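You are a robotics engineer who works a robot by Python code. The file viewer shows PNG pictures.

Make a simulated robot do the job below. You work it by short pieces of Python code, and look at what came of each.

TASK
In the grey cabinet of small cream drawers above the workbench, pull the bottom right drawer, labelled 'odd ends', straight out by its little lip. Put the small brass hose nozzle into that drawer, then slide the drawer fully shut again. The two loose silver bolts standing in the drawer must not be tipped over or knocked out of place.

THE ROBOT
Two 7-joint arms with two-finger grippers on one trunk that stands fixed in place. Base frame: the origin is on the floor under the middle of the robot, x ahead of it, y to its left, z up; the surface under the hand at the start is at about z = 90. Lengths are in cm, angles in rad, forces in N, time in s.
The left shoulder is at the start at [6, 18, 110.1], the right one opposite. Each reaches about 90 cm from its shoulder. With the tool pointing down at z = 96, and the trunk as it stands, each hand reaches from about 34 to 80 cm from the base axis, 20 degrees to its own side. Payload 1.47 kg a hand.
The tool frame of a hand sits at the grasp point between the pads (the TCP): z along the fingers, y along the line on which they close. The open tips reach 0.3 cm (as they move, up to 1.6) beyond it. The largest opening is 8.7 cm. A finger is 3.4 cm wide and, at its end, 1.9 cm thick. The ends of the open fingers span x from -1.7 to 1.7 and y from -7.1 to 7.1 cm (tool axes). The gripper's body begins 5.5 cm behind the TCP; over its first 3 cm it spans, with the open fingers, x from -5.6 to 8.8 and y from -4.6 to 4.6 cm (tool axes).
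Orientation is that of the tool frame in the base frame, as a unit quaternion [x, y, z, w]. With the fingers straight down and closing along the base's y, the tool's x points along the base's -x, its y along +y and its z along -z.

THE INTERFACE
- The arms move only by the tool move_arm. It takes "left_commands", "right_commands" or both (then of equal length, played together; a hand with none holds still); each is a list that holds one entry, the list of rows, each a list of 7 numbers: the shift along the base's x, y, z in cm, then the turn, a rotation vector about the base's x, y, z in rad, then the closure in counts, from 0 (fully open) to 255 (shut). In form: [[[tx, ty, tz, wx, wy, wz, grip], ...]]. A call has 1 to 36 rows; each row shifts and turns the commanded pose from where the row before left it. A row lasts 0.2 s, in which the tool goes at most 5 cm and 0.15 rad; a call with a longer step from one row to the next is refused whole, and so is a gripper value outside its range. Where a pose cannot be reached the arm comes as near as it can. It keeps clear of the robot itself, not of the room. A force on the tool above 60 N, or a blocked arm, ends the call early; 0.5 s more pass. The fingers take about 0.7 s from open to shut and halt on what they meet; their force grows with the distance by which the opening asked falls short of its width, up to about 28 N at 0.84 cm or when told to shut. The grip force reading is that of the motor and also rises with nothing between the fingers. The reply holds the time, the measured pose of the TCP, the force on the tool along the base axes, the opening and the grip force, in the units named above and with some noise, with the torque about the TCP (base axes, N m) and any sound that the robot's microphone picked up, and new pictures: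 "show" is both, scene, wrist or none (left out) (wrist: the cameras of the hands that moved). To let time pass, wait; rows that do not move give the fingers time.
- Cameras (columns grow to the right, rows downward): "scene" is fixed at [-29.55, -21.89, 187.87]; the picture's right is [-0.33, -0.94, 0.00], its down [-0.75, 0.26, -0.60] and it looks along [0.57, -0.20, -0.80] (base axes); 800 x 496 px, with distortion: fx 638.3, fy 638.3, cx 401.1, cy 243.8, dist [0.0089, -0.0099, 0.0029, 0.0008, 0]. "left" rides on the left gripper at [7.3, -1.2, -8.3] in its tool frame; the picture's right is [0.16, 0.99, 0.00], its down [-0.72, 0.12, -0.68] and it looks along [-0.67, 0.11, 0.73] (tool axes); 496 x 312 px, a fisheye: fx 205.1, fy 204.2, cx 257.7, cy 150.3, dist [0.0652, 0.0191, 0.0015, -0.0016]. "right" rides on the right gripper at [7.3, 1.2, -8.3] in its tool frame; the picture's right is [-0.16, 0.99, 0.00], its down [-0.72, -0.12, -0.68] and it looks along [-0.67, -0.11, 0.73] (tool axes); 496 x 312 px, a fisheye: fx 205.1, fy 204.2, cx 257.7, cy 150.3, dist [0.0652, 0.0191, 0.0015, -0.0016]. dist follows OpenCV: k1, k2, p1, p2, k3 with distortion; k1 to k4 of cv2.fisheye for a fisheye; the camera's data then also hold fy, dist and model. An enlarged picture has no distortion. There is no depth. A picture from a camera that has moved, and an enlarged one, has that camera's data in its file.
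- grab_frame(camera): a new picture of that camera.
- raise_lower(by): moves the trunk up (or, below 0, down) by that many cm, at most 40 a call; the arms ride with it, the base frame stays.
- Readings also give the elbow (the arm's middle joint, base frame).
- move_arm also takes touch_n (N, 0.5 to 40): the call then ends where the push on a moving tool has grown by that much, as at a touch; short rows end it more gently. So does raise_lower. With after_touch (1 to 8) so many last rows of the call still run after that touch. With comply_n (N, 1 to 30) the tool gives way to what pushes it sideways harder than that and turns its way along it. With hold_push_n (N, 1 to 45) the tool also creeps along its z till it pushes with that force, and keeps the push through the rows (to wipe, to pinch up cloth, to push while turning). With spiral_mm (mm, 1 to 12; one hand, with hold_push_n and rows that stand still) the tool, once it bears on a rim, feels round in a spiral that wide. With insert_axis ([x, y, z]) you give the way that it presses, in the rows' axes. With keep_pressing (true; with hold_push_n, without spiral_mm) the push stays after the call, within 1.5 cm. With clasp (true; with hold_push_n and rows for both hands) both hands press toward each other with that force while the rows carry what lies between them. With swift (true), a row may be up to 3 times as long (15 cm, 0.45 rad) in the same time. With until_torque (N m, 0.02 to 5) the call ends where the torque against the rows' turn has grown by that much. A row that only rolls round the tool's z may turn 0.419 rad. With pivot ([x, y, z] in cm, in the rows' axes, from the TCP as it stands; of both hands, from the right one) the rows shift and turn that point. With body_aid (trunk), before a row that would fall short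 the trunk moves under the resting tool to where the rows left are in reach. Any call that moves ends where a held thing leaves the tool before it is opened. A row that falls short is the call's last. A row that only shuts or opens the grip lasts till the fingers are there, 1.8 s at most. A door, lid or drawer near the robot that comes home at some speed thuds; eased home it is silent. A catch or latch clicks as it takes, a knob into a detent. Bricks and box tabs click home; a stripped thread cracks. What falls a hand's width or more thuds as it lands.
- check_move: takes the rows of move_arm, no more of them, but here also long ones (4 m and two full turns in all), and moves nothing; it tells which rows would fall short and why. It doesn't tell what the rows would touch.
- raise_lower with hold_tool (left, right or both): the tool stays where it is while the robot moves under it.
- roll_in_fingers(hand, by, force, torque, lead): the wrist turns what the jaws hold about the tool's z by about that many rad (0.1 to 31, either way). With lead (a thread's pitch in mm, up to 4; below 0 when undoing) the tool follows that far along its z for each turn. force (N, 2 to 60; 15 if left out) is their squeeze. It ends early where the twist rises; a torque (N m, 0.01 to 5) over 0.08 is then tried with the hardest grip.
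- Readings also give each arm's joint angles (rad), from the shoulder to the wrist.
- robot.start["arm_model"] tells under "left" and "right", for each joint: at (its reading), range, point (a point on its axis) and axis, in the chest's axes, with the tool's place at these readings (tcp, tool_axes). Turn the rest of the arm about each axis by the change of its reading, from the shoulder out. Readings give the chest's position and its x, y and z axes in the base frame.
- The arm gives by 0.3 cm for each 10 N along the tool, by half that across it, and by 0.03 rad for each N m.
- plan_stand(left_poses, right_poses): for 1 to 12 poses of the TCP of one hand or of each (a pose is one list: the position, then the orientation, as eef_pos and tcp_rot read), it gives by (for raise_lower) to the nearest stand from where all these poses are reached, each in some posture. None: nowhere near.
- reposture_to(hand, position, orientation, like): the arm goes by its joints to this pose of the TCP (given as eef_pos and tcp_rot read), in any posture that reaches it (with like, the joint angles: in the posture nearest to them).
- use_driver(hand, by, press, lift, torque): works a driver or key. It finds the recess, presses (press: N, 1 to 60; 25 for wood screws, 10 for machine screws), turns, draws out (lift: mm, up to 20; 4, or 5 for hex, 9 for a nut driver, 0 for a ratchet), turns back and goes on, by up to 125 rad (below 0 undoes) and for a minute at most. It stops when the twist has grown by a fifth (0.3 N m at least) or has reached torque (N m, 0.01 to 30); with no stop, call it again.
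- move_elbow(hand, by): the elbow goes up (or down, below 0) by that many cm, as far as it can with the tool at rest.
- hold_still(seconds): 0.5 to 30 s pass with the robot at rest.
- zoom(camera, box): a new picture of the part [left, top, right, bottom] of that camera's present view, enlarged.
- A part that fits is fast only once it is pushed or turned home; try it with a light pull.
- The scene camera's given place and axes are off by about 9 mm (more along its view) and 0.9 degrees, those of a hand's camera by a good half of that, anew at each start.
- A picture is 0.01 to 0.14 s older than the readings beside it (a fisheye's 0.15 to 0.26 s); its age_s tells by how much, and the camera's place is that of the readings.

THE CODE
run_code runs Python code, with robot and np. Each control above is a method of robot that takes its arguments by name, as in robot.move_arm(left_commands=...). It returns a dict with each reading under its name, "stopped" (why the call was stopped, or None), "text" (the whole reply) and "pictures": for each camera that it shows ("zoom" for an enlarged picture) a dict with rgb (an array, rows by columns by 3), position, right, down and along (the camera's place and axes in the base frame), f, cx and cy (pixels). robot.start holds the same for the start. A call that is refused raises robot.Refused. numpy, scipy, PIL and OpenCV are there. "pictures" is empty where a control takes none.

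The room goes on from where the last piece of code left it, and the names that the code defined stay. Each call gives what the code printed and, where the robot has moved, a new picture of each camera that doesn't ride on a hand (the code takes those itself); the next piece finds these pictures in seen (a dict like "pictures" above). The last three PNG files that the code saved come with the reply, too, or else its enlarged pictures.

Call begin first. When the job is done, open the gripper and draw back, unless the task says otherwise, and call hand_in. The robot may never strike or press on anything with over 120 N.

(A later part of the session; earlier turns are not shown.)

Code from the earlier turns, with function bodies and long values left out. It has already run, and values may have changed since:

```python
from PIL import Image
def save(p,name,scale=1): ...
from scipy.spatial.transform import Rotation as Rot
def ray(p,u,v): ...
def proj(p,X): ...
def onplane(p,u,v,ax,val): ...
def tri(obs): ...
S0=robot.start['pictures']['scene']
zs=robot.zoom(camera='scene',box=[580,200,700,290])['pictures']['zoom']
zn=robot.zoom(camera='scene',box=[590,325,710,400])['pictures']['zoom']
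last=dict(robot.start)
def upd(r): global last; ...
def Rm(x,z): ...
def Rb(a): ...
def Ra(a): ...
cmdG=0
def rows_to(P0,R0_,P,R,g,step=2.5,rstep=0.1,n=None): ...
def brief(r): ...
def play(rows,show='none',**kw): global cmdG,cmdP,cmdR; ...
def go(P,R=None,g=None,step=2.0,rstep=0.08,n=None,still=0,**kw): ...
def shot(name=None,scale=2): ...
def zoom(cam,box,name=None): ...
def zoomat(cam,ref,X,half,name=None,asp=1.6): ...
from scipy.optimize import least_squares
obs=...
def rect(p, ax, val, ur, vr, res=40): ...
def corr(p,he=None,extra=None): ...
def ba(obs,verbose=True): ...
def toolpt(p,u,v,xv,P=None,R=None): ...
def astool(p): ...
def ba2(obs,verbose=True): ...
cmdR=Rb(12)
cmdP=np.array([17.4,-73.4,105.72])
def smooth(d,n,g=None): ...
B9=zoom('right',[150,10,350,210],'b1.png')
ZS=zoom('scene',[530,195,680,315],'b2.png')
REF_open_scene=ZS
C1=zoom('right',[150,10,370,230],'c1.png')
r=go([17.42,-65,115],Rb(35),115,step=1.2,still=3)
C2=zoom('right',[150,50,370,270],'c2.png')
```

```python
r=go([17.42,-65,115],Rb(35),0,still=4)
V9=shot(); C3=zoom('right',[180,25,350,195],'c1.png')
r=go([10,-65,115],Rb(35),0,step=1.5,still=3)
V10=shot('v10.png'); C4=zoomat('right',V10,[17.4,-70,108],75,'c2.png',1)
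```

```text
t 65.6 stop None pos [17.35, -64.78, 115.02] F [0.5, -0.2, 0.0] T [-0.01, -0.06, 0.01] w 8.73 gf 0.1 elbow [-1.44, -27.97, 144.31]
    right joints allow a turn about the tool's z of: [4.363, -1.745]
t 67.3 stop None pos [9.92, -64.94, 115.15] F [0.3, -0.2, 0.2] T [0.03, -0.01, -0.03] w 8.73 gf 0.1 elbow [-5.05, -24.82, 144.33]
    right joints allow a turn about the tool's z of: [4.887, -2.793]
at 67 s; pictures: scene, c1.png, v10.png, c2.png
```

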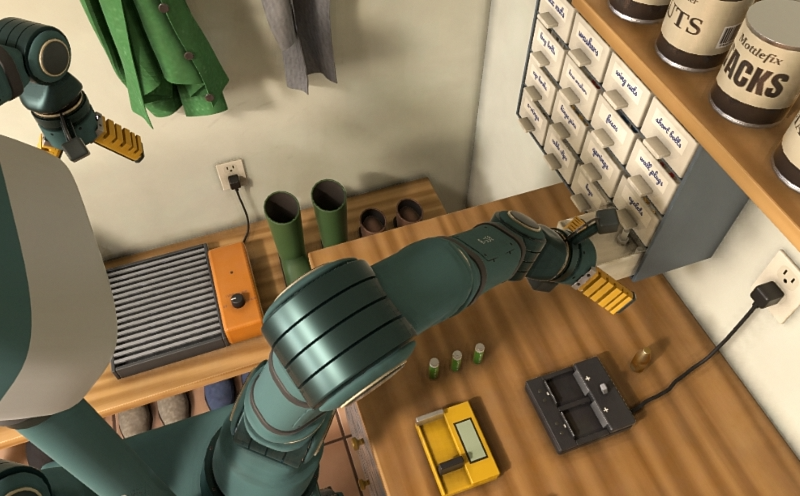

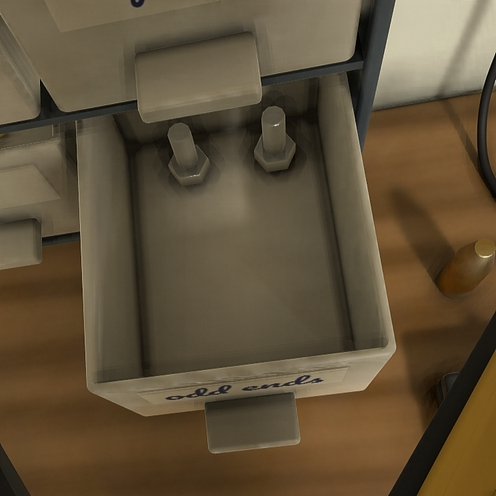

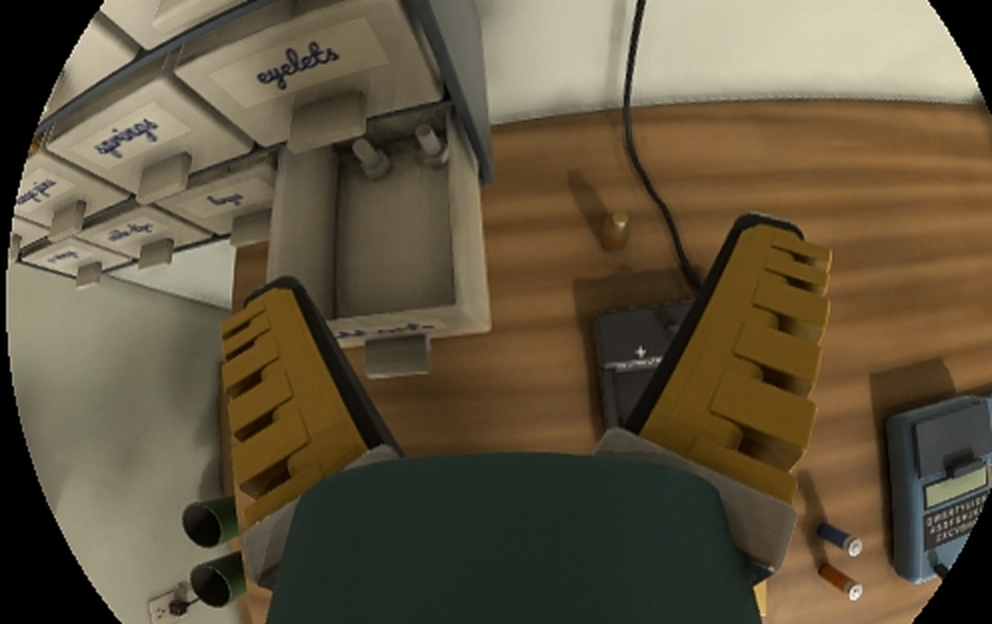

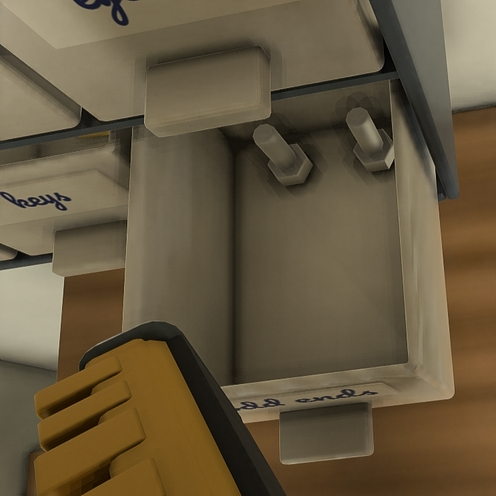

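```python
obs.update({
'oBoltTopL':[(C3,179,131),(C4,264,134),(C1,214,154),(C2,208,40),(B9,217,97)],
'oBoltTopR':[(C3,273,115),(C4,358,117),(C1,276,144),(C2,279,28),(B9,308,76)],
'oRimInR':[(C3,386,346),(C4,407,363),(B9,457,105)],
'oRimInL':[(C3,95,383),(B9,30,181),(C1,150,287)],
'oLipRootL':[(C3,205,404),(C4,280,413),(C1,226,324),(B9,207,309)],
'oLipRootR':[(C3,294,393),(C4,371,402),(C1,289,316),(B9,325,292)],
'eyeRootL':[(C3,136,53),(C4,147,67),(C1,185,77)],
'eyeRootR':[(C3,255,32),(C4,264,46),(C1,261,65)],
'eyeOutL':[(C3,143,123),(C4,153,137),(C1,190,119)],
'oBackFloorL':[(C3,130,148),(C4,235,141),(B9,176,147)],
})
HE,PT=ba2(obs)
Image.fromarray(np.hstack([rect(corr(p),2,PT['oRimInR'][2],(10,24),(-77,-62),35) for p in (C3,C4,C1)])).save('rect.png')
r=go([3.4,-65,113],Rb(30),115,step=1.5)
r=go([3.4,-64.5,101],Rb(25),115,step=1.5,still=3)
V11=shot('v11.png'); N1=zoomat('right',V11,[3.4,-75.4,92.6],28,'n1.png',1)
```

```text
he [-0.03 -0.13  0.26] [0.25 0.36 0.33] sd [0.04 0.12 0.21] [0.31 0.22 0.17] rms 0.5064248114782438
TL [ 20.78 -74.99 109.2 ] [0.08 0.16 0.18]
TR [ 13.85 -74.81 109.27] [0.06 0.15 0.19]
BR [ 13.85 -74.65 106.97] [0.07 0.17 0.2 ]
BL [ 20.78 -74.77 106.89] [0.08 0.17 0.2 ]
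boltL [ 18.81 -86.09 104.96] [0.11 0.38 0.23]
boltR [ 14.92 -85.78 105.11] [0.1  0.37 0.23]
lipRootL [ 19.03 -74.76 105.75] [0.08 0.18 0.21]
lipRootR [ 15.54 -74.77 105.72] [0.07 0.18 0.21]
lipOutBL [ 19.05 -72.82 105.29] [0.07 0.17 0.22]
lipOutBR [ 15.58 -72.75 105.38] [0.07 0.17 0.22]
oBoltTopL [ 18.9  -77.24 106.49] [0.09 0.18 0.19]
oBoltTopR [ 14.84 -77.09 106.65] [0.08 0.17 0.19]
oRimInR [ 12.69 -65.9  110.01] [0.07 0.12 0.18]
oRimInL [ 21.88 -65.97 109.96] [0.08 0.12 0.18]
oLipRootL [ 19.07 -65.57 105.51] [0.08 0.13 0.21]
oLipRootR [ 15.5  -65.59 105.47] [0.07 0.13 0.21]
eyeRootL [ 18.95 -74.95 113.11] [0.09 0.18 0.19]
eyeRootR [ 15.42 -75.   112.97] [0.07 0.17 0.19]
eyeOutL [ 19.01 -72.92 112.67] [0.09 0.16 0.19]
oBackFloorL [ 21.85 -79.1  103.75] [0.13 0.24 0.23]
t 68.8 stop None pos [3.38, -64.83, 112.86] F [0.7, -0.4, 0.4] T [-0.02, -0.01, 0.0] w 4.97 gf 3.9 elbow [-9.84, -24.22, 142.27]
    right joints allow a turn about the tool's z of: [4.887, -2.443]
t 71.4 stop None pos [3.33, -64.29, 101.14] F [0.2, -0.5, 0.4] T [-0.01, 0.0, 0.03] w 4.97 gf 3.7 elbow [-18.35, -34.37, 131.81]
    right joints allow a turn about the tool's z of: [4.538, -2.094]
at 71 s; pictures: scene, rect.png, v11.png, n1.png
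```

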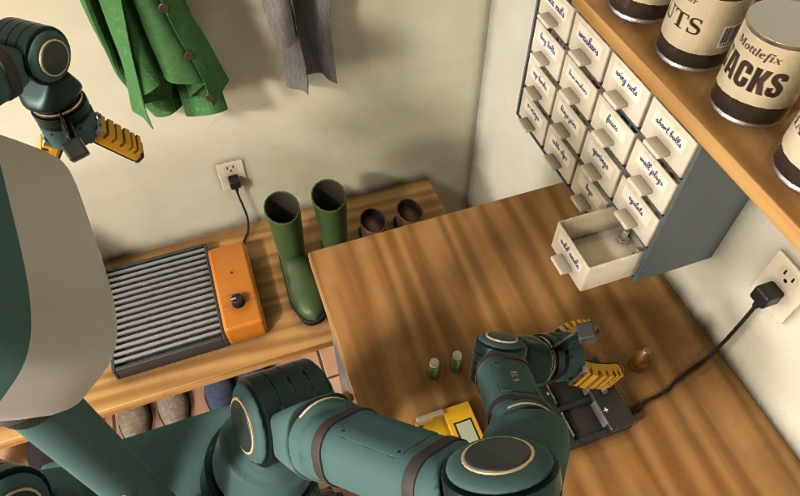

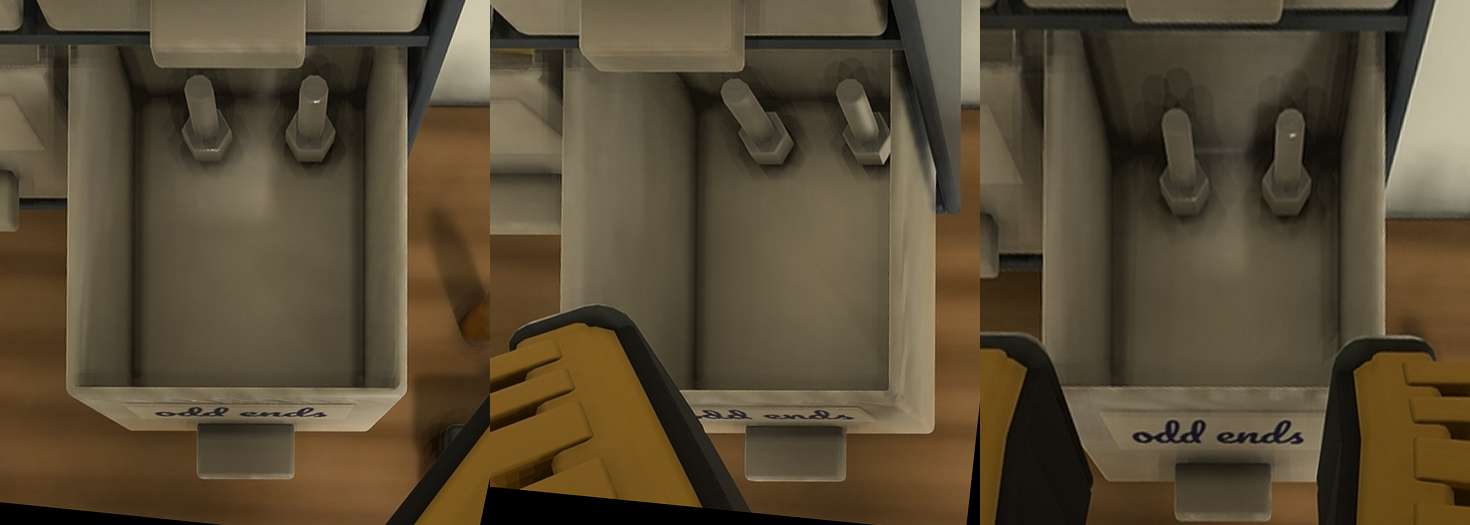

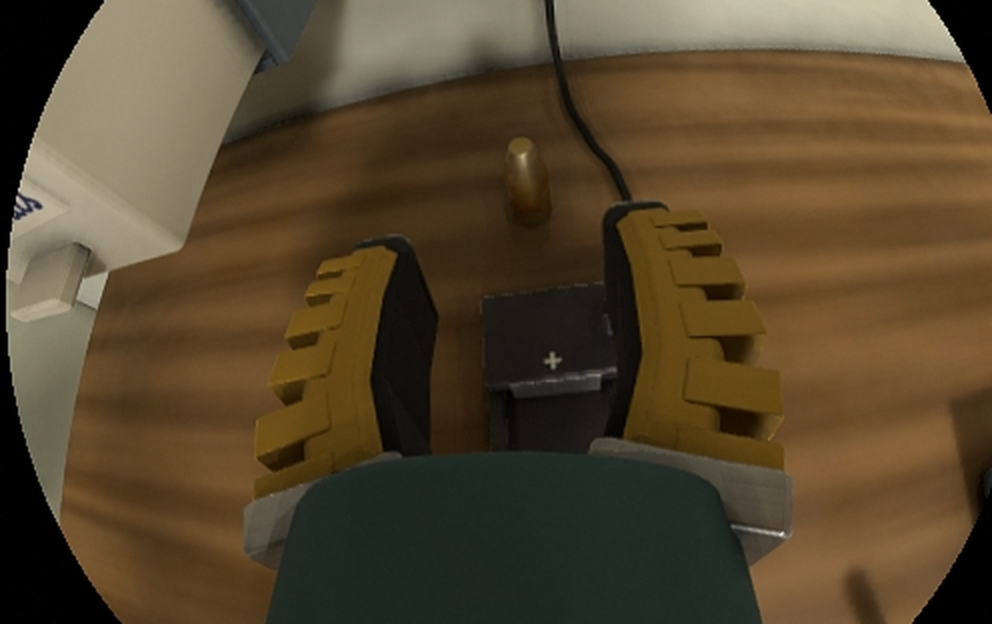

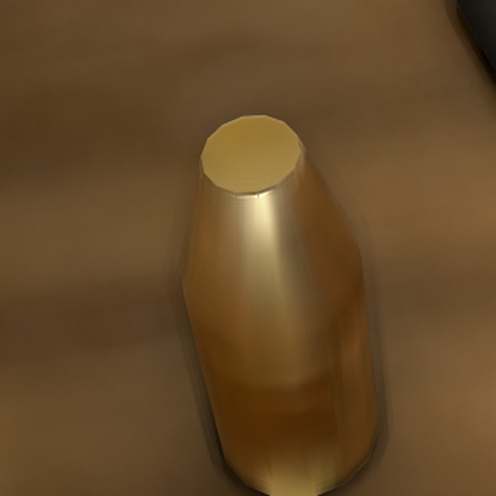

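```python
N1b=zoomat('right',V11,[3.4,-75.4,92.2],36,'n0.png',1)
r=go([-2.5,-66,101],Rb(25),0,step=1.5,still=3)
V12=shot('v12.png'); N2=zoomat('right',V12,[3.4,-75.4,92.2],36,'n2.png',1)
```

```text
t 73.0 stop None pos [-2.5, -65.81, 101.04] F [0.1, 0.0, -0.3] T [0.02, -0.01, 0.01] w 8.71 gf 0.1 elbow [-24.82, -29.39, 126.28]
    right joints allow a turn about the tool's z of: [4.712, -1.745]
at 73 s; pictures: scene, n0.png, v12.png, n2.png
```

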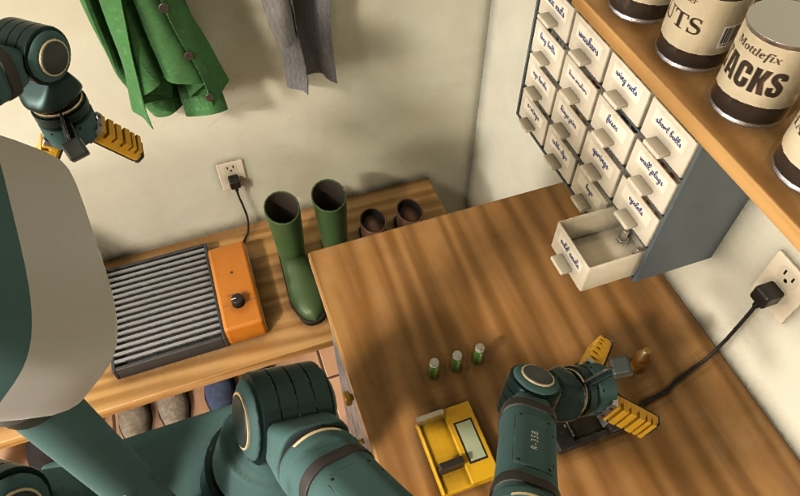

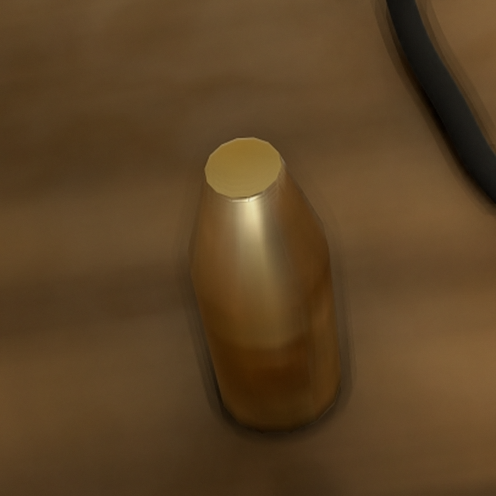

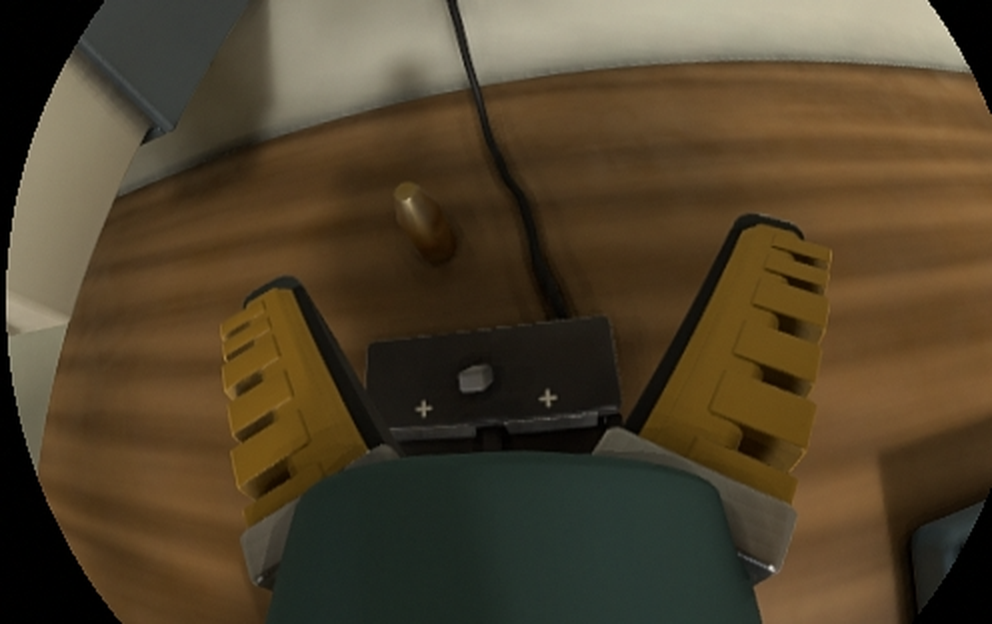

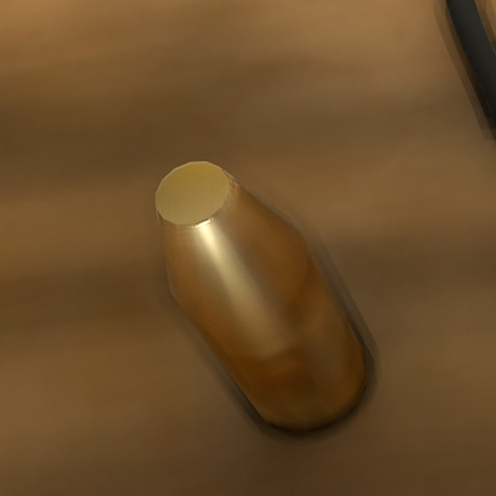

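```python
from PIL import ImageDraw
T,res_=tri([(corr(N1b),243,167),(corr(N2),193,193),(corr(C3),485,247),(corr(V10),309.5,108.5),(corr(C2),438,128)]); print('top',T,res_)
print('two',tri([(corr(N1b),243,167),(corr(N2),193,193)]))
q=corr(N1b)
print('top r',np.linalg.norm(onplane(q,205,170,2,T[2])-onplane(q,281,164,2,T[2]))/2)
for nm,a,b in (('shoulder',(190,262),(328,245)),('base',(220,400),(341,385))):
    A=onplane(q,*a,1,T[1]);B=onplane(q,*b,1,T[1]); print(nm,A,B,np.linalg.norm(A-B))
def overlay(p,C,name,prof):
    im=Image.fromarray(p['rgb']); d=ImageDraw.Draw(im)
    for z,rr in prof:
        d.line([tuple(proj(p,[C[0]+rr*np.cos(t),C[1]+rr*np.sin(t),z])) for t in np.linspace(0,2*np.pi,40)],fill=(0,255,0))
    return np.array(im)
prof=[(T[2],0.55),(T[2]-1.9,1.1),(T[2]-5.0,1.1)]
Image.fromarray(np.hstack([overlay(corr(p),T,'',prof) for p in (N1b,N2)])).save('ov.png')
print('charger corners',tri([(corr(V11),482/2,298/2),(corr(V12),368/2,345/2),(corr(V10),596/2,316/2)]), 'plus',tri([(corr(V11),552/2,360/2),(corr(V12),423/2,408/2),(corr(V10),640/2,352/2)]))
```

```text
top [  2.96 -74.35  95.75] [0.06, 0.08, 0.01, 0.06, 0.05]
two (array([  2.9 , -74.31,  95.86]), [0.04, 0.04])
top r 0.5862727576684861
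shoulder [  4.05 -74.35  93.82] [  1.73 -74.35  93.7 ] 2.322565410254645
base [  4.15 -74.35  89.7 ] [  1.75 -74.35  89.6 ] 2.398386419056748
charger corners (array([  5.67, -67.41,  93.43]), [0.09, 0.13, 0.21]) plus (array([  2.72, -64.09,  93.62]), [0.03, 0.16, 0.17])
at 73 s; pictures: ov.png
```

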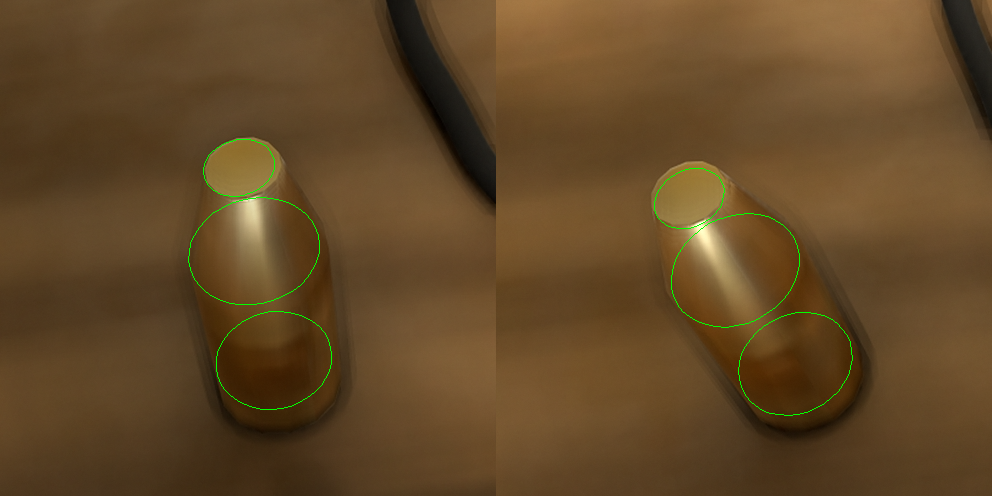

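```python
NZ=np.array([2.92,-74.35,90.0])
def Rf(a):
    a=np.radians(a); return Rm([0,np.sin(a),-np.cos(a)],[0,-np.cos(a),-np.sin(a)])
for z in (133,135,137,140): print(z,onplane(S0,700,128,2,z),onplane(S0,790,213,2,z))
r=go([1.5,-65,106],Rb(63),135,step=1.2,rstep=0.07)
print(r['right_joint angles'])
ax=cmdR.apply([0,0,1]); n=24
rows=[[0,0,0,*map(float,ax*np.pi/n),135] for _ in range(n)]
c=robot.check_move(right_commands=[rows+rows_to(cmdP,Rf(63),[2.92,-74.15,93.6],Rf(63),135,n=1)+rows_to(np.array([2.92,-74.15,93.6]),Rf(63),[3,-69,115.5],Rf(63),135,n=1)+[[14.3,0,0,0,0,0,135],[0,0,-8,0,0,0,135]]]); print(c['text'])
```

```text
133 [ 14.68 -76.84 133.  ] [ -0.38 -78.06 133.  ]
135 [ 13.07 -74.83 135.  ] [ -1.44 -76.01 135.  ]
137 [ 11.46 -72.83 137.  ] [ -2.5  -73.96 137.  ]
140 [  9.04 -69.83 140.  ] [ -4.1  -70.89 140.  ]
t 75.5 stop None pos [1.35, -64.75, 105.86] F [0.5, 0.6, -0.1] T [-0.01, -0.02, 0.0] w 4.29 gf 4.6 elbow [-10.11, -29.66, 140.81]
    right joints allow a turn about the tool's z of: [6.283, -0.873]
[0.188, -0.489, -1.175, 2.126, -1.052, 0.562, -2.344]
every row is in reach
at 75 s; pictures: scene
```

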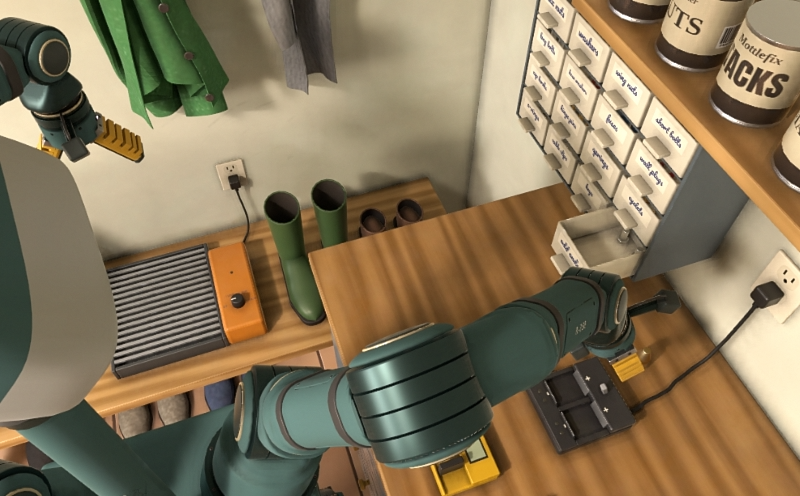

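```python
r=play(rows[:12]+[[0,0,0,0,0,0,135]]*2)
G1=zoom('scene',[540,250,720,410],'g1.png')
r=play(rows[12:]+[[0,0,0,0,0,0,135]]*3)
print((cmdR*Rf(63).inv()).as_rotvec(),(Rot.from_quat(r['right_tcp_rot'])*Rf(63).inv()).as_rotvec(),r['right_joint angles'])
V13=shot(); Image.fromarray(V13['rgb'][::-1,::-1]).resize((992,624),Image.LANCZOS).save('v13.png')
G2=zoom('scene',[540,250,720,410],'g2.png')
```

```text
t 78.3 stop None pos [1.52, -64.78, 106.16] F [-0.1, 0.2, -0.7] T [0.0, -0.02, 0.03] w 4.29 gf 4.9 elbow [-2.48, -29.4, 143.74]
    right joints allow a turn about the tool's z of: [5.061, -2.443]
t 81.4 stop None pos [1.5, -64.75, 106.18] F [0.7, 0.2, 1.4] T [0.01, -0.01, -0.02] w 4.29 gf 3.7 elbow [2.0, -29.78, 144.37]
    right joints allow a turn about the tool's z of: [3.491, -4.014]
[-0.  0. -0.] [-0.01 -0.    0.  ] [0.89, -0.161, -0.747, 2.135, -0.084, 0.298, -0.04]
at 81 s; pictures: scene, g1.png, v13.png, g2.png
```

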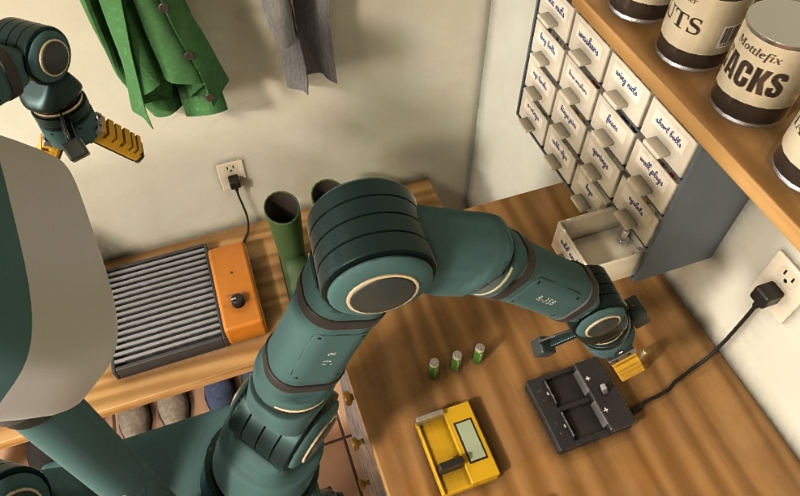

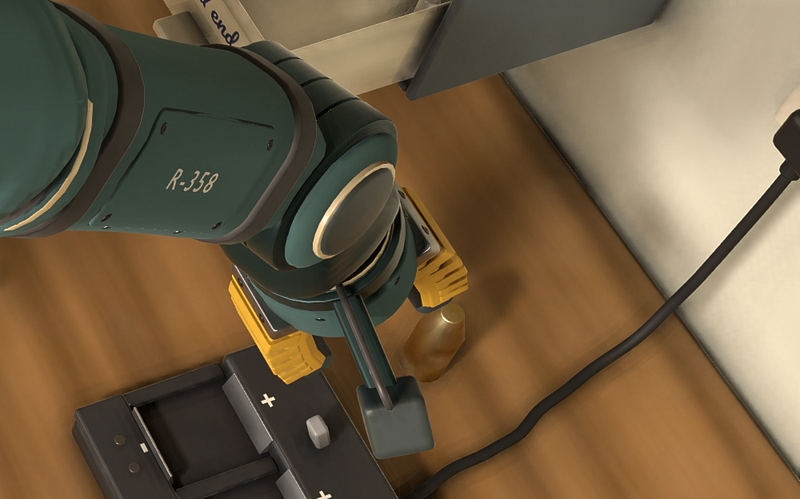

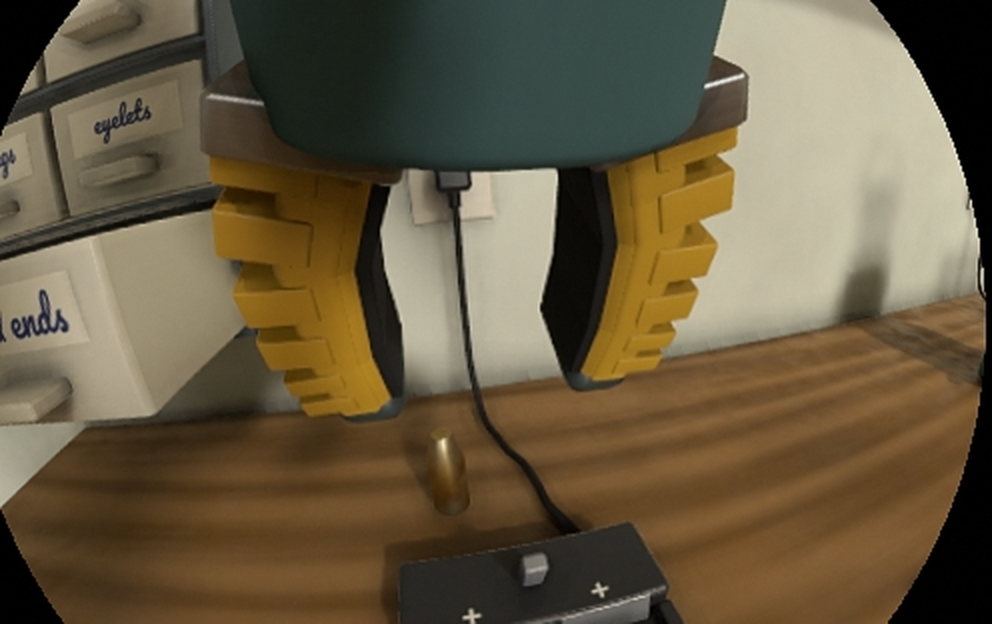

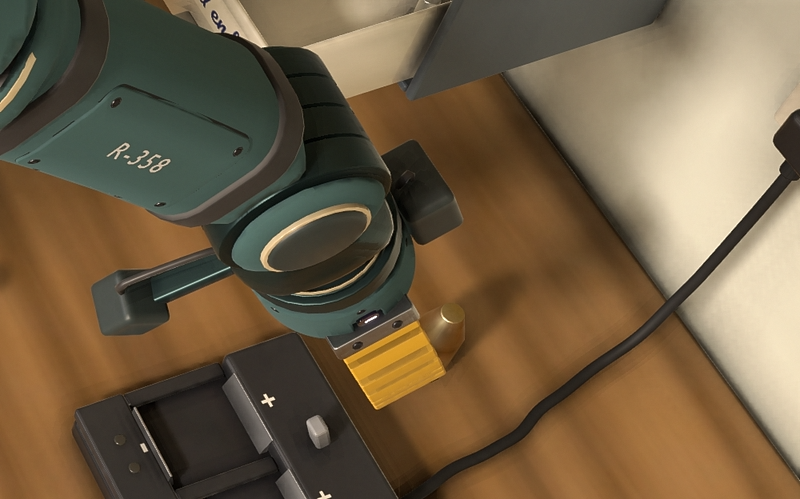

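```python
# calibrate scene camera against points known from the wrist camera
kn=[(zs,(380,273),PT['TR']),(zs,(358,320),PT['BR']),(zs,(228,140),PT['BL']),(zn,(380,170),T),(zn,(318,268),NZ),(zs,(310,305),PT['lipRootR']),(zs,(386,143),PT['eyeRootR']),(REF_open_scene,(337,299),PT['oRimInR']),(REF_open_scene,(218,112),PT['oRimInL']),(G2,(268,400),np.array([2.72,-64.09,93.62]))]
def rs(x): return np.r_[x[:3]/0.7,x[3:]/0.012,np.concatenate([(proj(corr(p,x),X)-uv)/p['f']*115/0.15 for p,uv,X in kn])]
s=least_squares(rs,np.zeros(6)); HS=s.x; print(HS[:3],np.degrees(HS[3:]),s.fun[6:]*0.15)
Pt=np.array(last['right_eef_pos']); Rt=Rot.from_quat(last['right_tcp_rot'])
q=corr(G2,HS)
for uv in ((414,141),(457,200),(463,222),(420,243)):
    o,d=ray(q,*uv); o=Rt.inv().apply(o-Pt); d=Rt.inv().apply(d)
    print(uv,[(yv,(o+d*(yv-o[1])/d[1]).round(1)) for yv in (-2.2,-1.8,1.8,2.2)])
```

```text
[-0.03 -0.21 -0.67] [-0.11 -0.27  0.49] [-0.01 -0.14 -0.2  -0.04 -0.01 -0.01 -0.    0.03 -0.13  0.31  0.06 -0.22
  0.23 -0.03  0.01  0.12 -0.04  0.13  0.08 -0.14]
(414, 141) [(-2.2, array([ -4.8,  -2.2, -19.1])), (-1.8, array([ -4.9,  -1.8, -18.1])), (1.8, array([-5.5,  1.8, -8.8])), (2.2, array([-5.6,  2.2, -7.8]))]
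(457, 200) [(-2.2, array([ -5.4,  -2.2, -11.2])), (-1.8, array([ -5.5,  -1.8, -10.1])), (1.8, array([-6.2,  1.8,  0.2])), (2.2, array([-6.3,  2.2,  1.3]))]
(463, 222) [(-2.2, array([-5.3, -2.2, -8.6])), (-1.8, array([-5.4, -1.8, -7.4])), (1.8, array([-6. ,  1.8,  3.2])), (2.2, array([-6.1,  2.2,  4.4]))]
(420, 243) [(-2.2, array([-3.4, -2.2, -8.8])), (-1.8, array([-3.4, -1.8, -7.7])), (1.8, array([-3.8,  1.8,  2.9])), (2.2, array([-3.9,  2.2,  4.1]))]
at 81 s; pictures: none, as the robot has not moved
```

```python
RG=Rf(66); zt=RG.apply([0,0,1])
GP=np.array([2.92,-74.2,93.6])
r=go(GP-zt*10,RG,135,step=1.5)
r=go(GP-zt*4.6,RG,135,step=1.0,still=3)
def flip(p,name,scale=1):
    im=Image.fromarray(p['rgb'][::-1,::-1]); im.resize((int(im.width*scale),int(im.height*scale)),Image.LANCZOS).save(name)
V14=shot(); flip(V14,'v14.png',2)
H1=zoom('right',[170,40,340,210]); 
Image.fromarray(overlay(corr(H1),NZ,'',[(95.8,0.58),(93.8,1.17),(90,1.17)])[::-1,::-1]).save('h1.png')
G3=zoom('scene',[570,290,710,410],'g2.png')
```

```text
t 82.9 stop None pos [2.85, -69.87, 102.71] F [0.2, -0.4, 0.4] T [0.0, 0.0, -0.01] w 4.29 gf 4.2 elbow [8.04, -36.13, 141.75]
    right joints allow a turn about the tool's z of: [4.014, -2.618]
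t 84.7 stop None pos [2.73, -72.32, 97.89] F [-0.3, 0.2, 0.0] T [0.01, -0.04, -0.03] w 4.29 gf 4.2 elbow [10.27, -40.4, 138.32]
    right joints allow a turn about the tool's z of: [4.014, -3.316]
at 85 s; pictures: scene, v14.png, h1.png, g2.png
```

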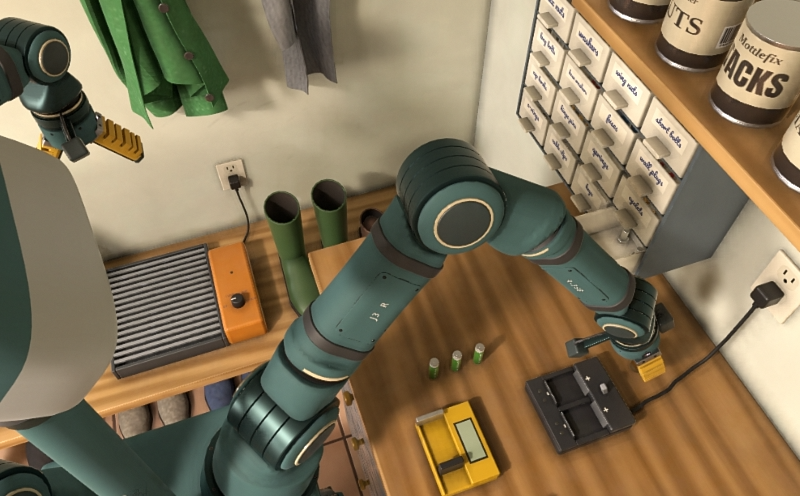

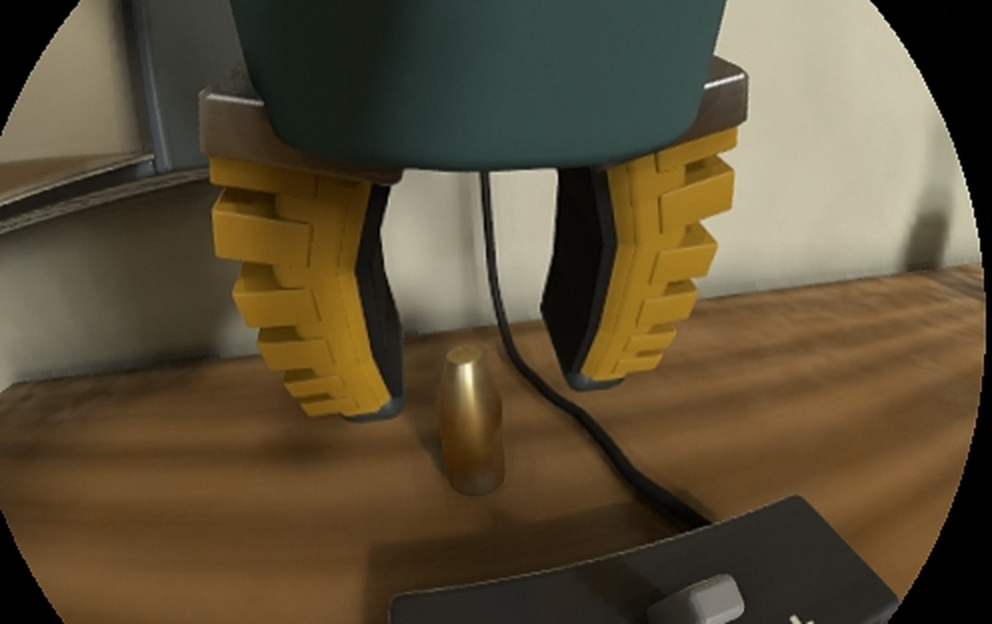

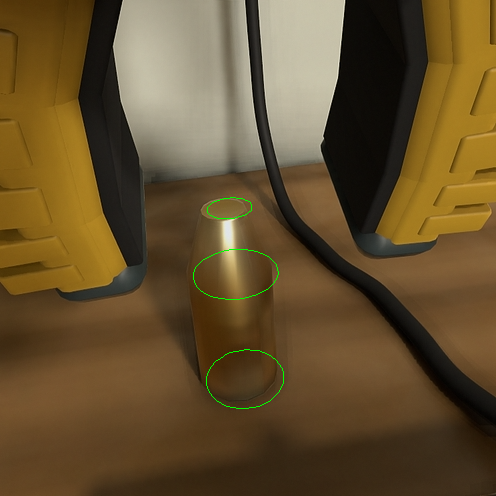

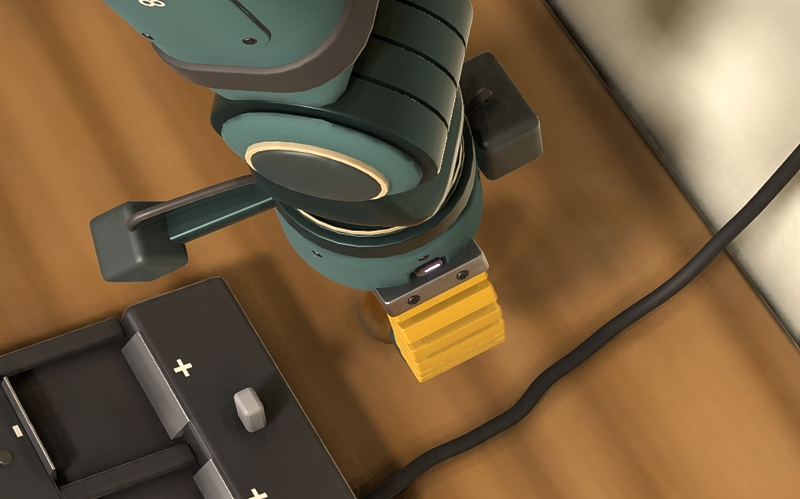

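```python
NZ[0]=3.0
GP=np.array([3.12,-74.2,93.55])
r=go(GP-zt*4.4,RG,135,n=2)
r=go(GP,RG,135,step=0.4,touch_n=4)
r=upd(robot.hold_still(seconds=0.6)); brief(r)
V15=shot(); flip(V15,'v14.png',2)
H2=zoom('right',[170,50,350,230]); 
Image.fromarray(overlay(corr(H2),NZ,'',[(95.8,0.58),(93.8,1.17),(90,1.17)])[::-1,::-1]).save('h1.png')
G3=zoom('scene',[570,290,710,410],'g2.png')
```

```text
t 85.6 stop None pos [2.97, -72.32, 97.62] F [-0.4, 0.5, 0.4] T [0.01, 0.02, -0.02] w 4.29 gf 4.0 elbow [10.0, -40.69, 138.38]
    right joints allow a turn about the tool's z of: [4.014, -3.316]
t 88.3 stop None pos [3.0, -74.01, 93.57] F [0.0, 0.0, -0.1] T [-0.03, -0.01, 0.02] w 4.29 gf 4.2 elbow [10.47, -44.07, 135.53]
    right joints allow a turn about the tool's z of: [4.189, -3.665]
t 88.9 stop None pos [2.98, -74.01, 93.58] F [-0.5, 0.0, -0.1] T [0.03, 0.0, 0.0] w 4.29 gf 4.4 elbow [10.47, -44.07, 135.53]
at 89 s; pictures: scene, v14.png, h1.png, g2.png
```

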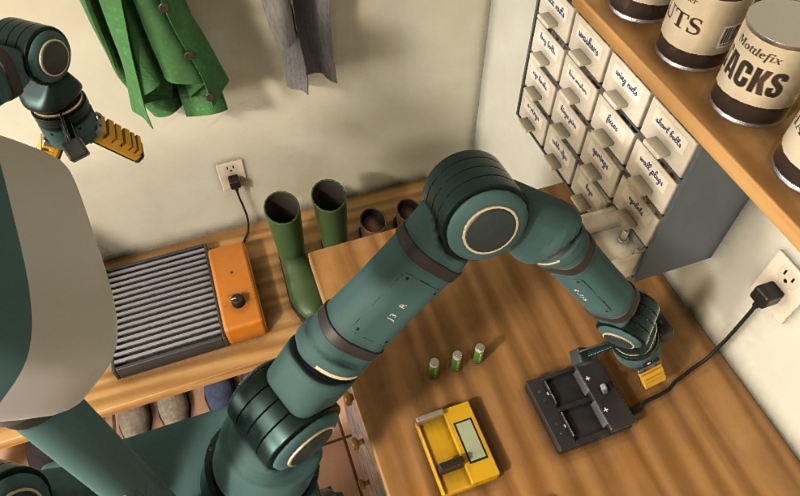

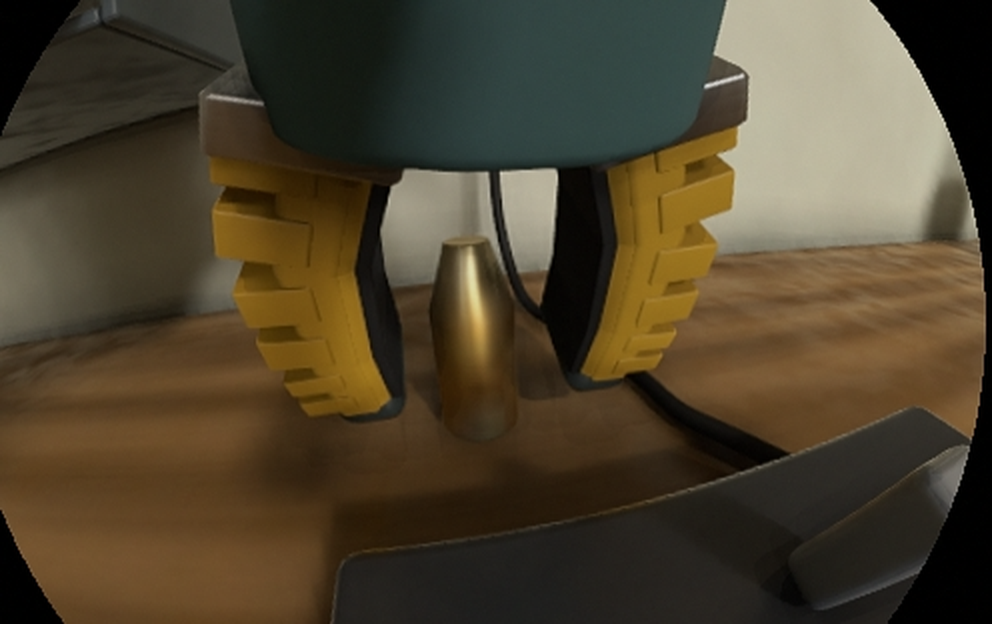

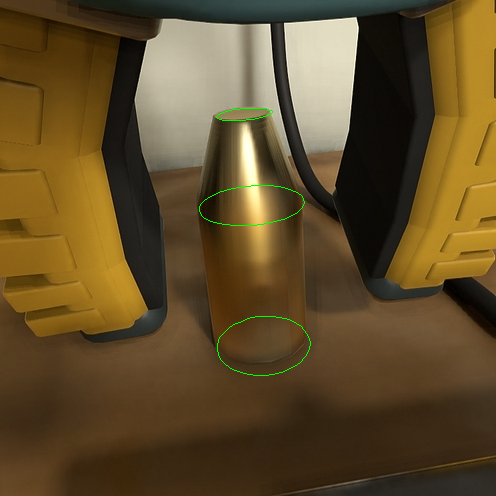

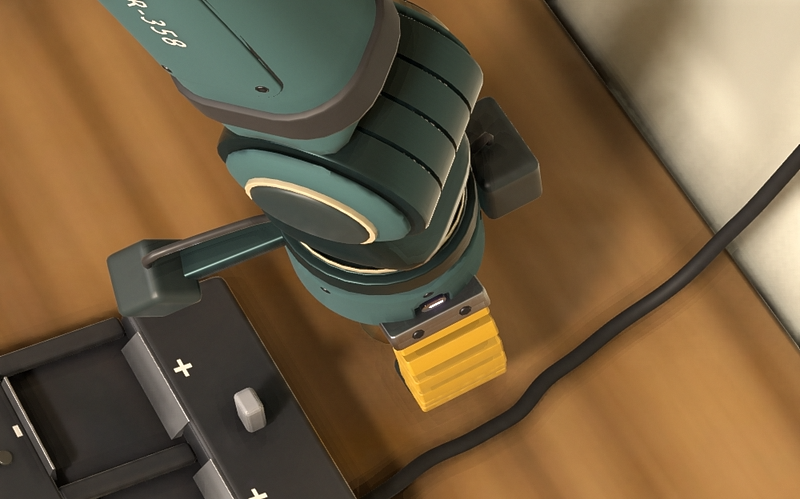

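```python
r=play([[0,0,0,0,0,0,g] for g in (150,165,178,178,178)])
r=play([[0,0,0,0,0,0,g] for g in (190,200,210,210,210,210)])
r=upd(robot.hold_still(seconds=0.8)); brief(r); F_grip=np.array(r['right_force']); P_grip=np.array(r['right_eef_pos'])
H3=zoom('right',[170,50,350,230]); 
Image.fromarray(overlay(corr(H3),NZ,'',[(95.8,0.58),(93.8,1.17),(90,1.17)])[::-1,::-1]).save('h1.png')
```

```text
t 90.2 stop None pos [2.99, -74.01, 93.58] F [-0.1, -0.1, -0.1] T [0.0, 0.03, 0.0] w 2.77 gf 5.0 elbow [10.47, -44.07, 135.53]
    right joints allow a turn about the tool's z of: [4.189, -3.665]
t 92.4 stop None pos [2.98, -73.93, 93.58] F [0.9, 0.3, 3.3] T [-0.08, 0.02, 0.0] w 2.03 gf 16.8 elbow [10.52, -43.97, 135.66]
    right joints allow a turn about the tool's z of: [4.189, -3.665]
t 93.2 stop None pos [2.98, -73.92, 93.58] F [0.6, 0.6, 1.9] T [-0.09, 0.0, -0.03] w 2.03 gf 16.4 elbow [10.52, -43.97, 135.66]
at 93 s; pictures: scene, h1.png
```

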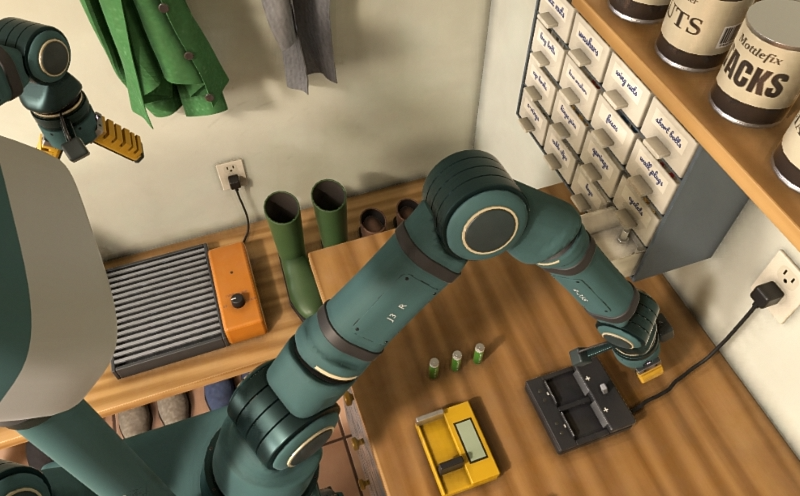

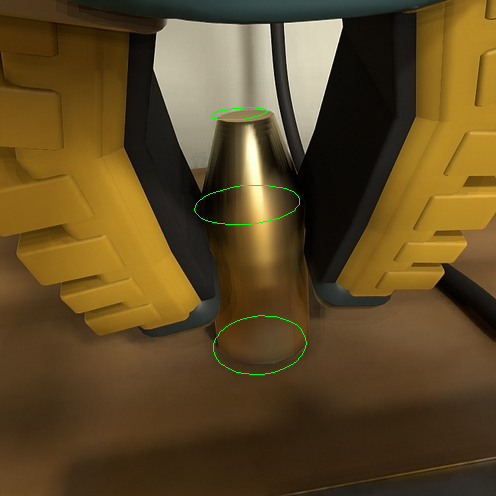

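```python
r=play(smooth([0,0,3],10)+[[0,0,0,0,0,0,cmdG]]*3)
H4=zoom('right',[170,50,350,230]); flip(H4,'h1.png')
if r['right_width']>1.9:
    r=play(smooth(np.array([3.1,-67.5,116])-cmdP,24)+[[0,0,0,0,0,0,cmdG]]*3)
    V16=shot(); flip(V16,'v14.png',2)
    H5=zoom('right',[170,50,350,230]); flip(H5,'h2.png')
```

```text
t 95.9 stop None pos [3.12, -74.0, 96.44] F [-0.6, 0.1, -0.6] T [0.0, 0.0, -0.01] w 1.97 gf 15.1 elbow [10.66, -42.4, 137.01]
    right joints allow a turn about the tool's z of: [4.014, -3.491]
t 101.4 stop None pos [3.02, -67.39, 115.95] F [0.3, 0.1, -0.4] T [-0.03, 0.0, -0.01] w 1.97 gf 15.2 elbow [-0.81, -27.71, 144.65]
    right joints allow a turn about the tool's z of: [3.142, -3.84]
at 101 s; pictures: scene, h1.png, v14.png, h2.png
```

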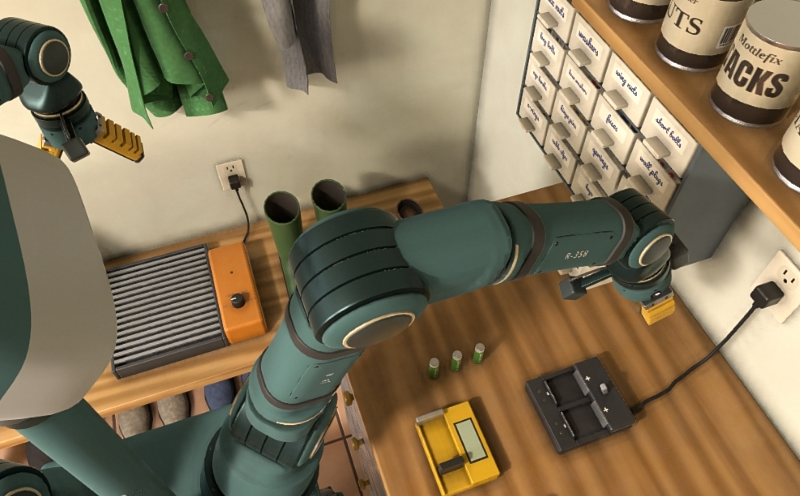

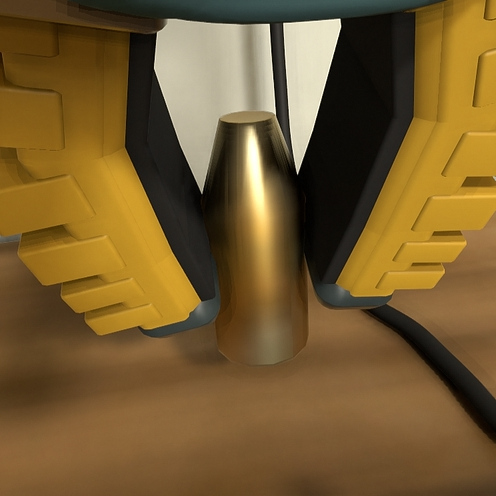

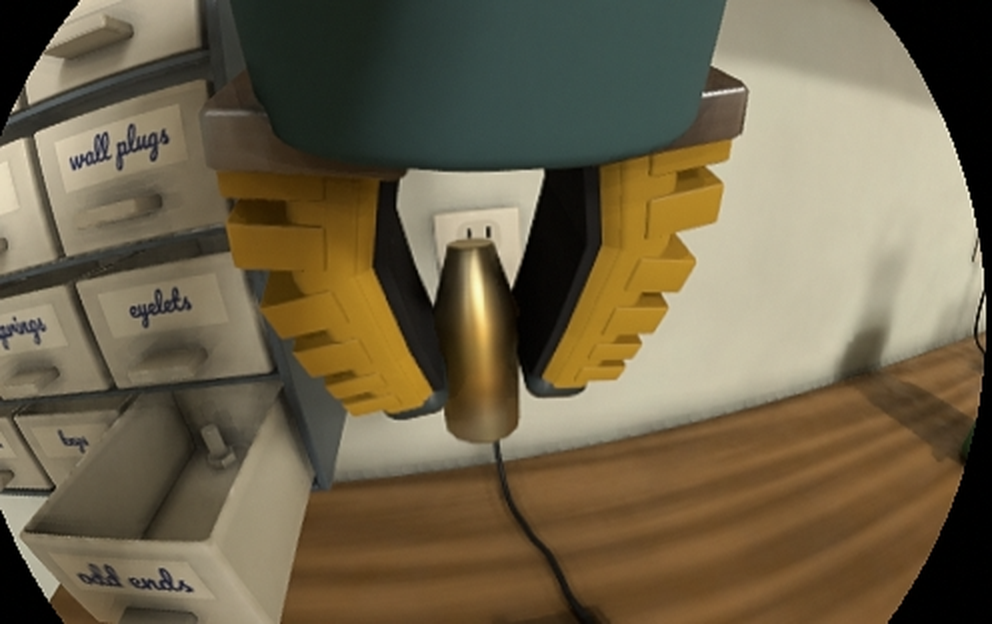

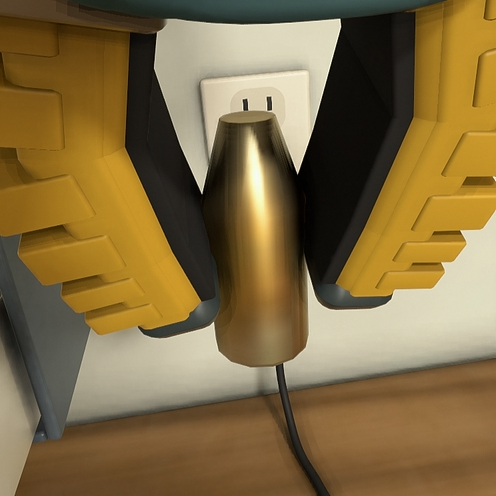

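```python
r=play(smooth(np.array([17.35,-67.5,116])-cmdP,20),touch_n=5)
if not r['stopped']:
    r=play(smooth(np.array([17.35,-69.7,114.6])-cmdP,10)+[[0,0,0,0,0,0,cmdG]]*3,touch_n=4)
r=upd(robot.hold_still(seconds=0.5)); brief(r)
V17=shot(); flip(V17,'v14.png',2)
def drawbox(p,name):
    im=Image.fromarray(p['rgb']); d=ImageDraw.Draw(im); q=corr(p)
    for a,b in (([12.63,-65.95,110],[21.95,-65.95,110]),([12.63,-65.95,110],[12.63,-74.9,110]),([21.95,-65.95,110],[21.95,-74.9,110])):
        d.line([tuple(proj(q,np.array(a)+(np.array(b)-a)*t)) for t in np.linspace(0,1,20)],fill=(0,255,0))
    Image.fromarray(np.array(im)[::-1,::-1]).save(name)
H6=zoom('right',[130,0,400,270]); drawbox(H6,'h2.png')
G4=zoom('scene',[540,150,700,300],'g2.png')
```

```text
t 108.0 stop None pos [17.31, -67.3, 115.97] F [0.6, 0.5, -0.9] T [-0.01, -0.01, -0.02] w 1.97 gf 15.0 elbow [3.73, -30.36, 144.32]
    right joints allow a turn about the tool's z of: [2.443, -4.014]
t 110.8 stop None pos [17.29, -69.52, 114.63] F [-0.2, 0.1, 0.1] T [-0.01, 0.02, 0.01] w 1.97 gf 14.9 elbow [5.72, -32.05, 143.77]
    right joints allow a turn about the tool's z of: [2.443, -4.014]
t 111.3 stop None pos [17.29, -69.52, 114.63] F [0.8, 1.2, -0.7] T [-0.02, 0.03, 0.01] w 1.97 gf 15.5 elbow [5.72, -32.05, 143.77]
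at 111 s; pictures: scene, v14.png, h2.png, g2.png
```

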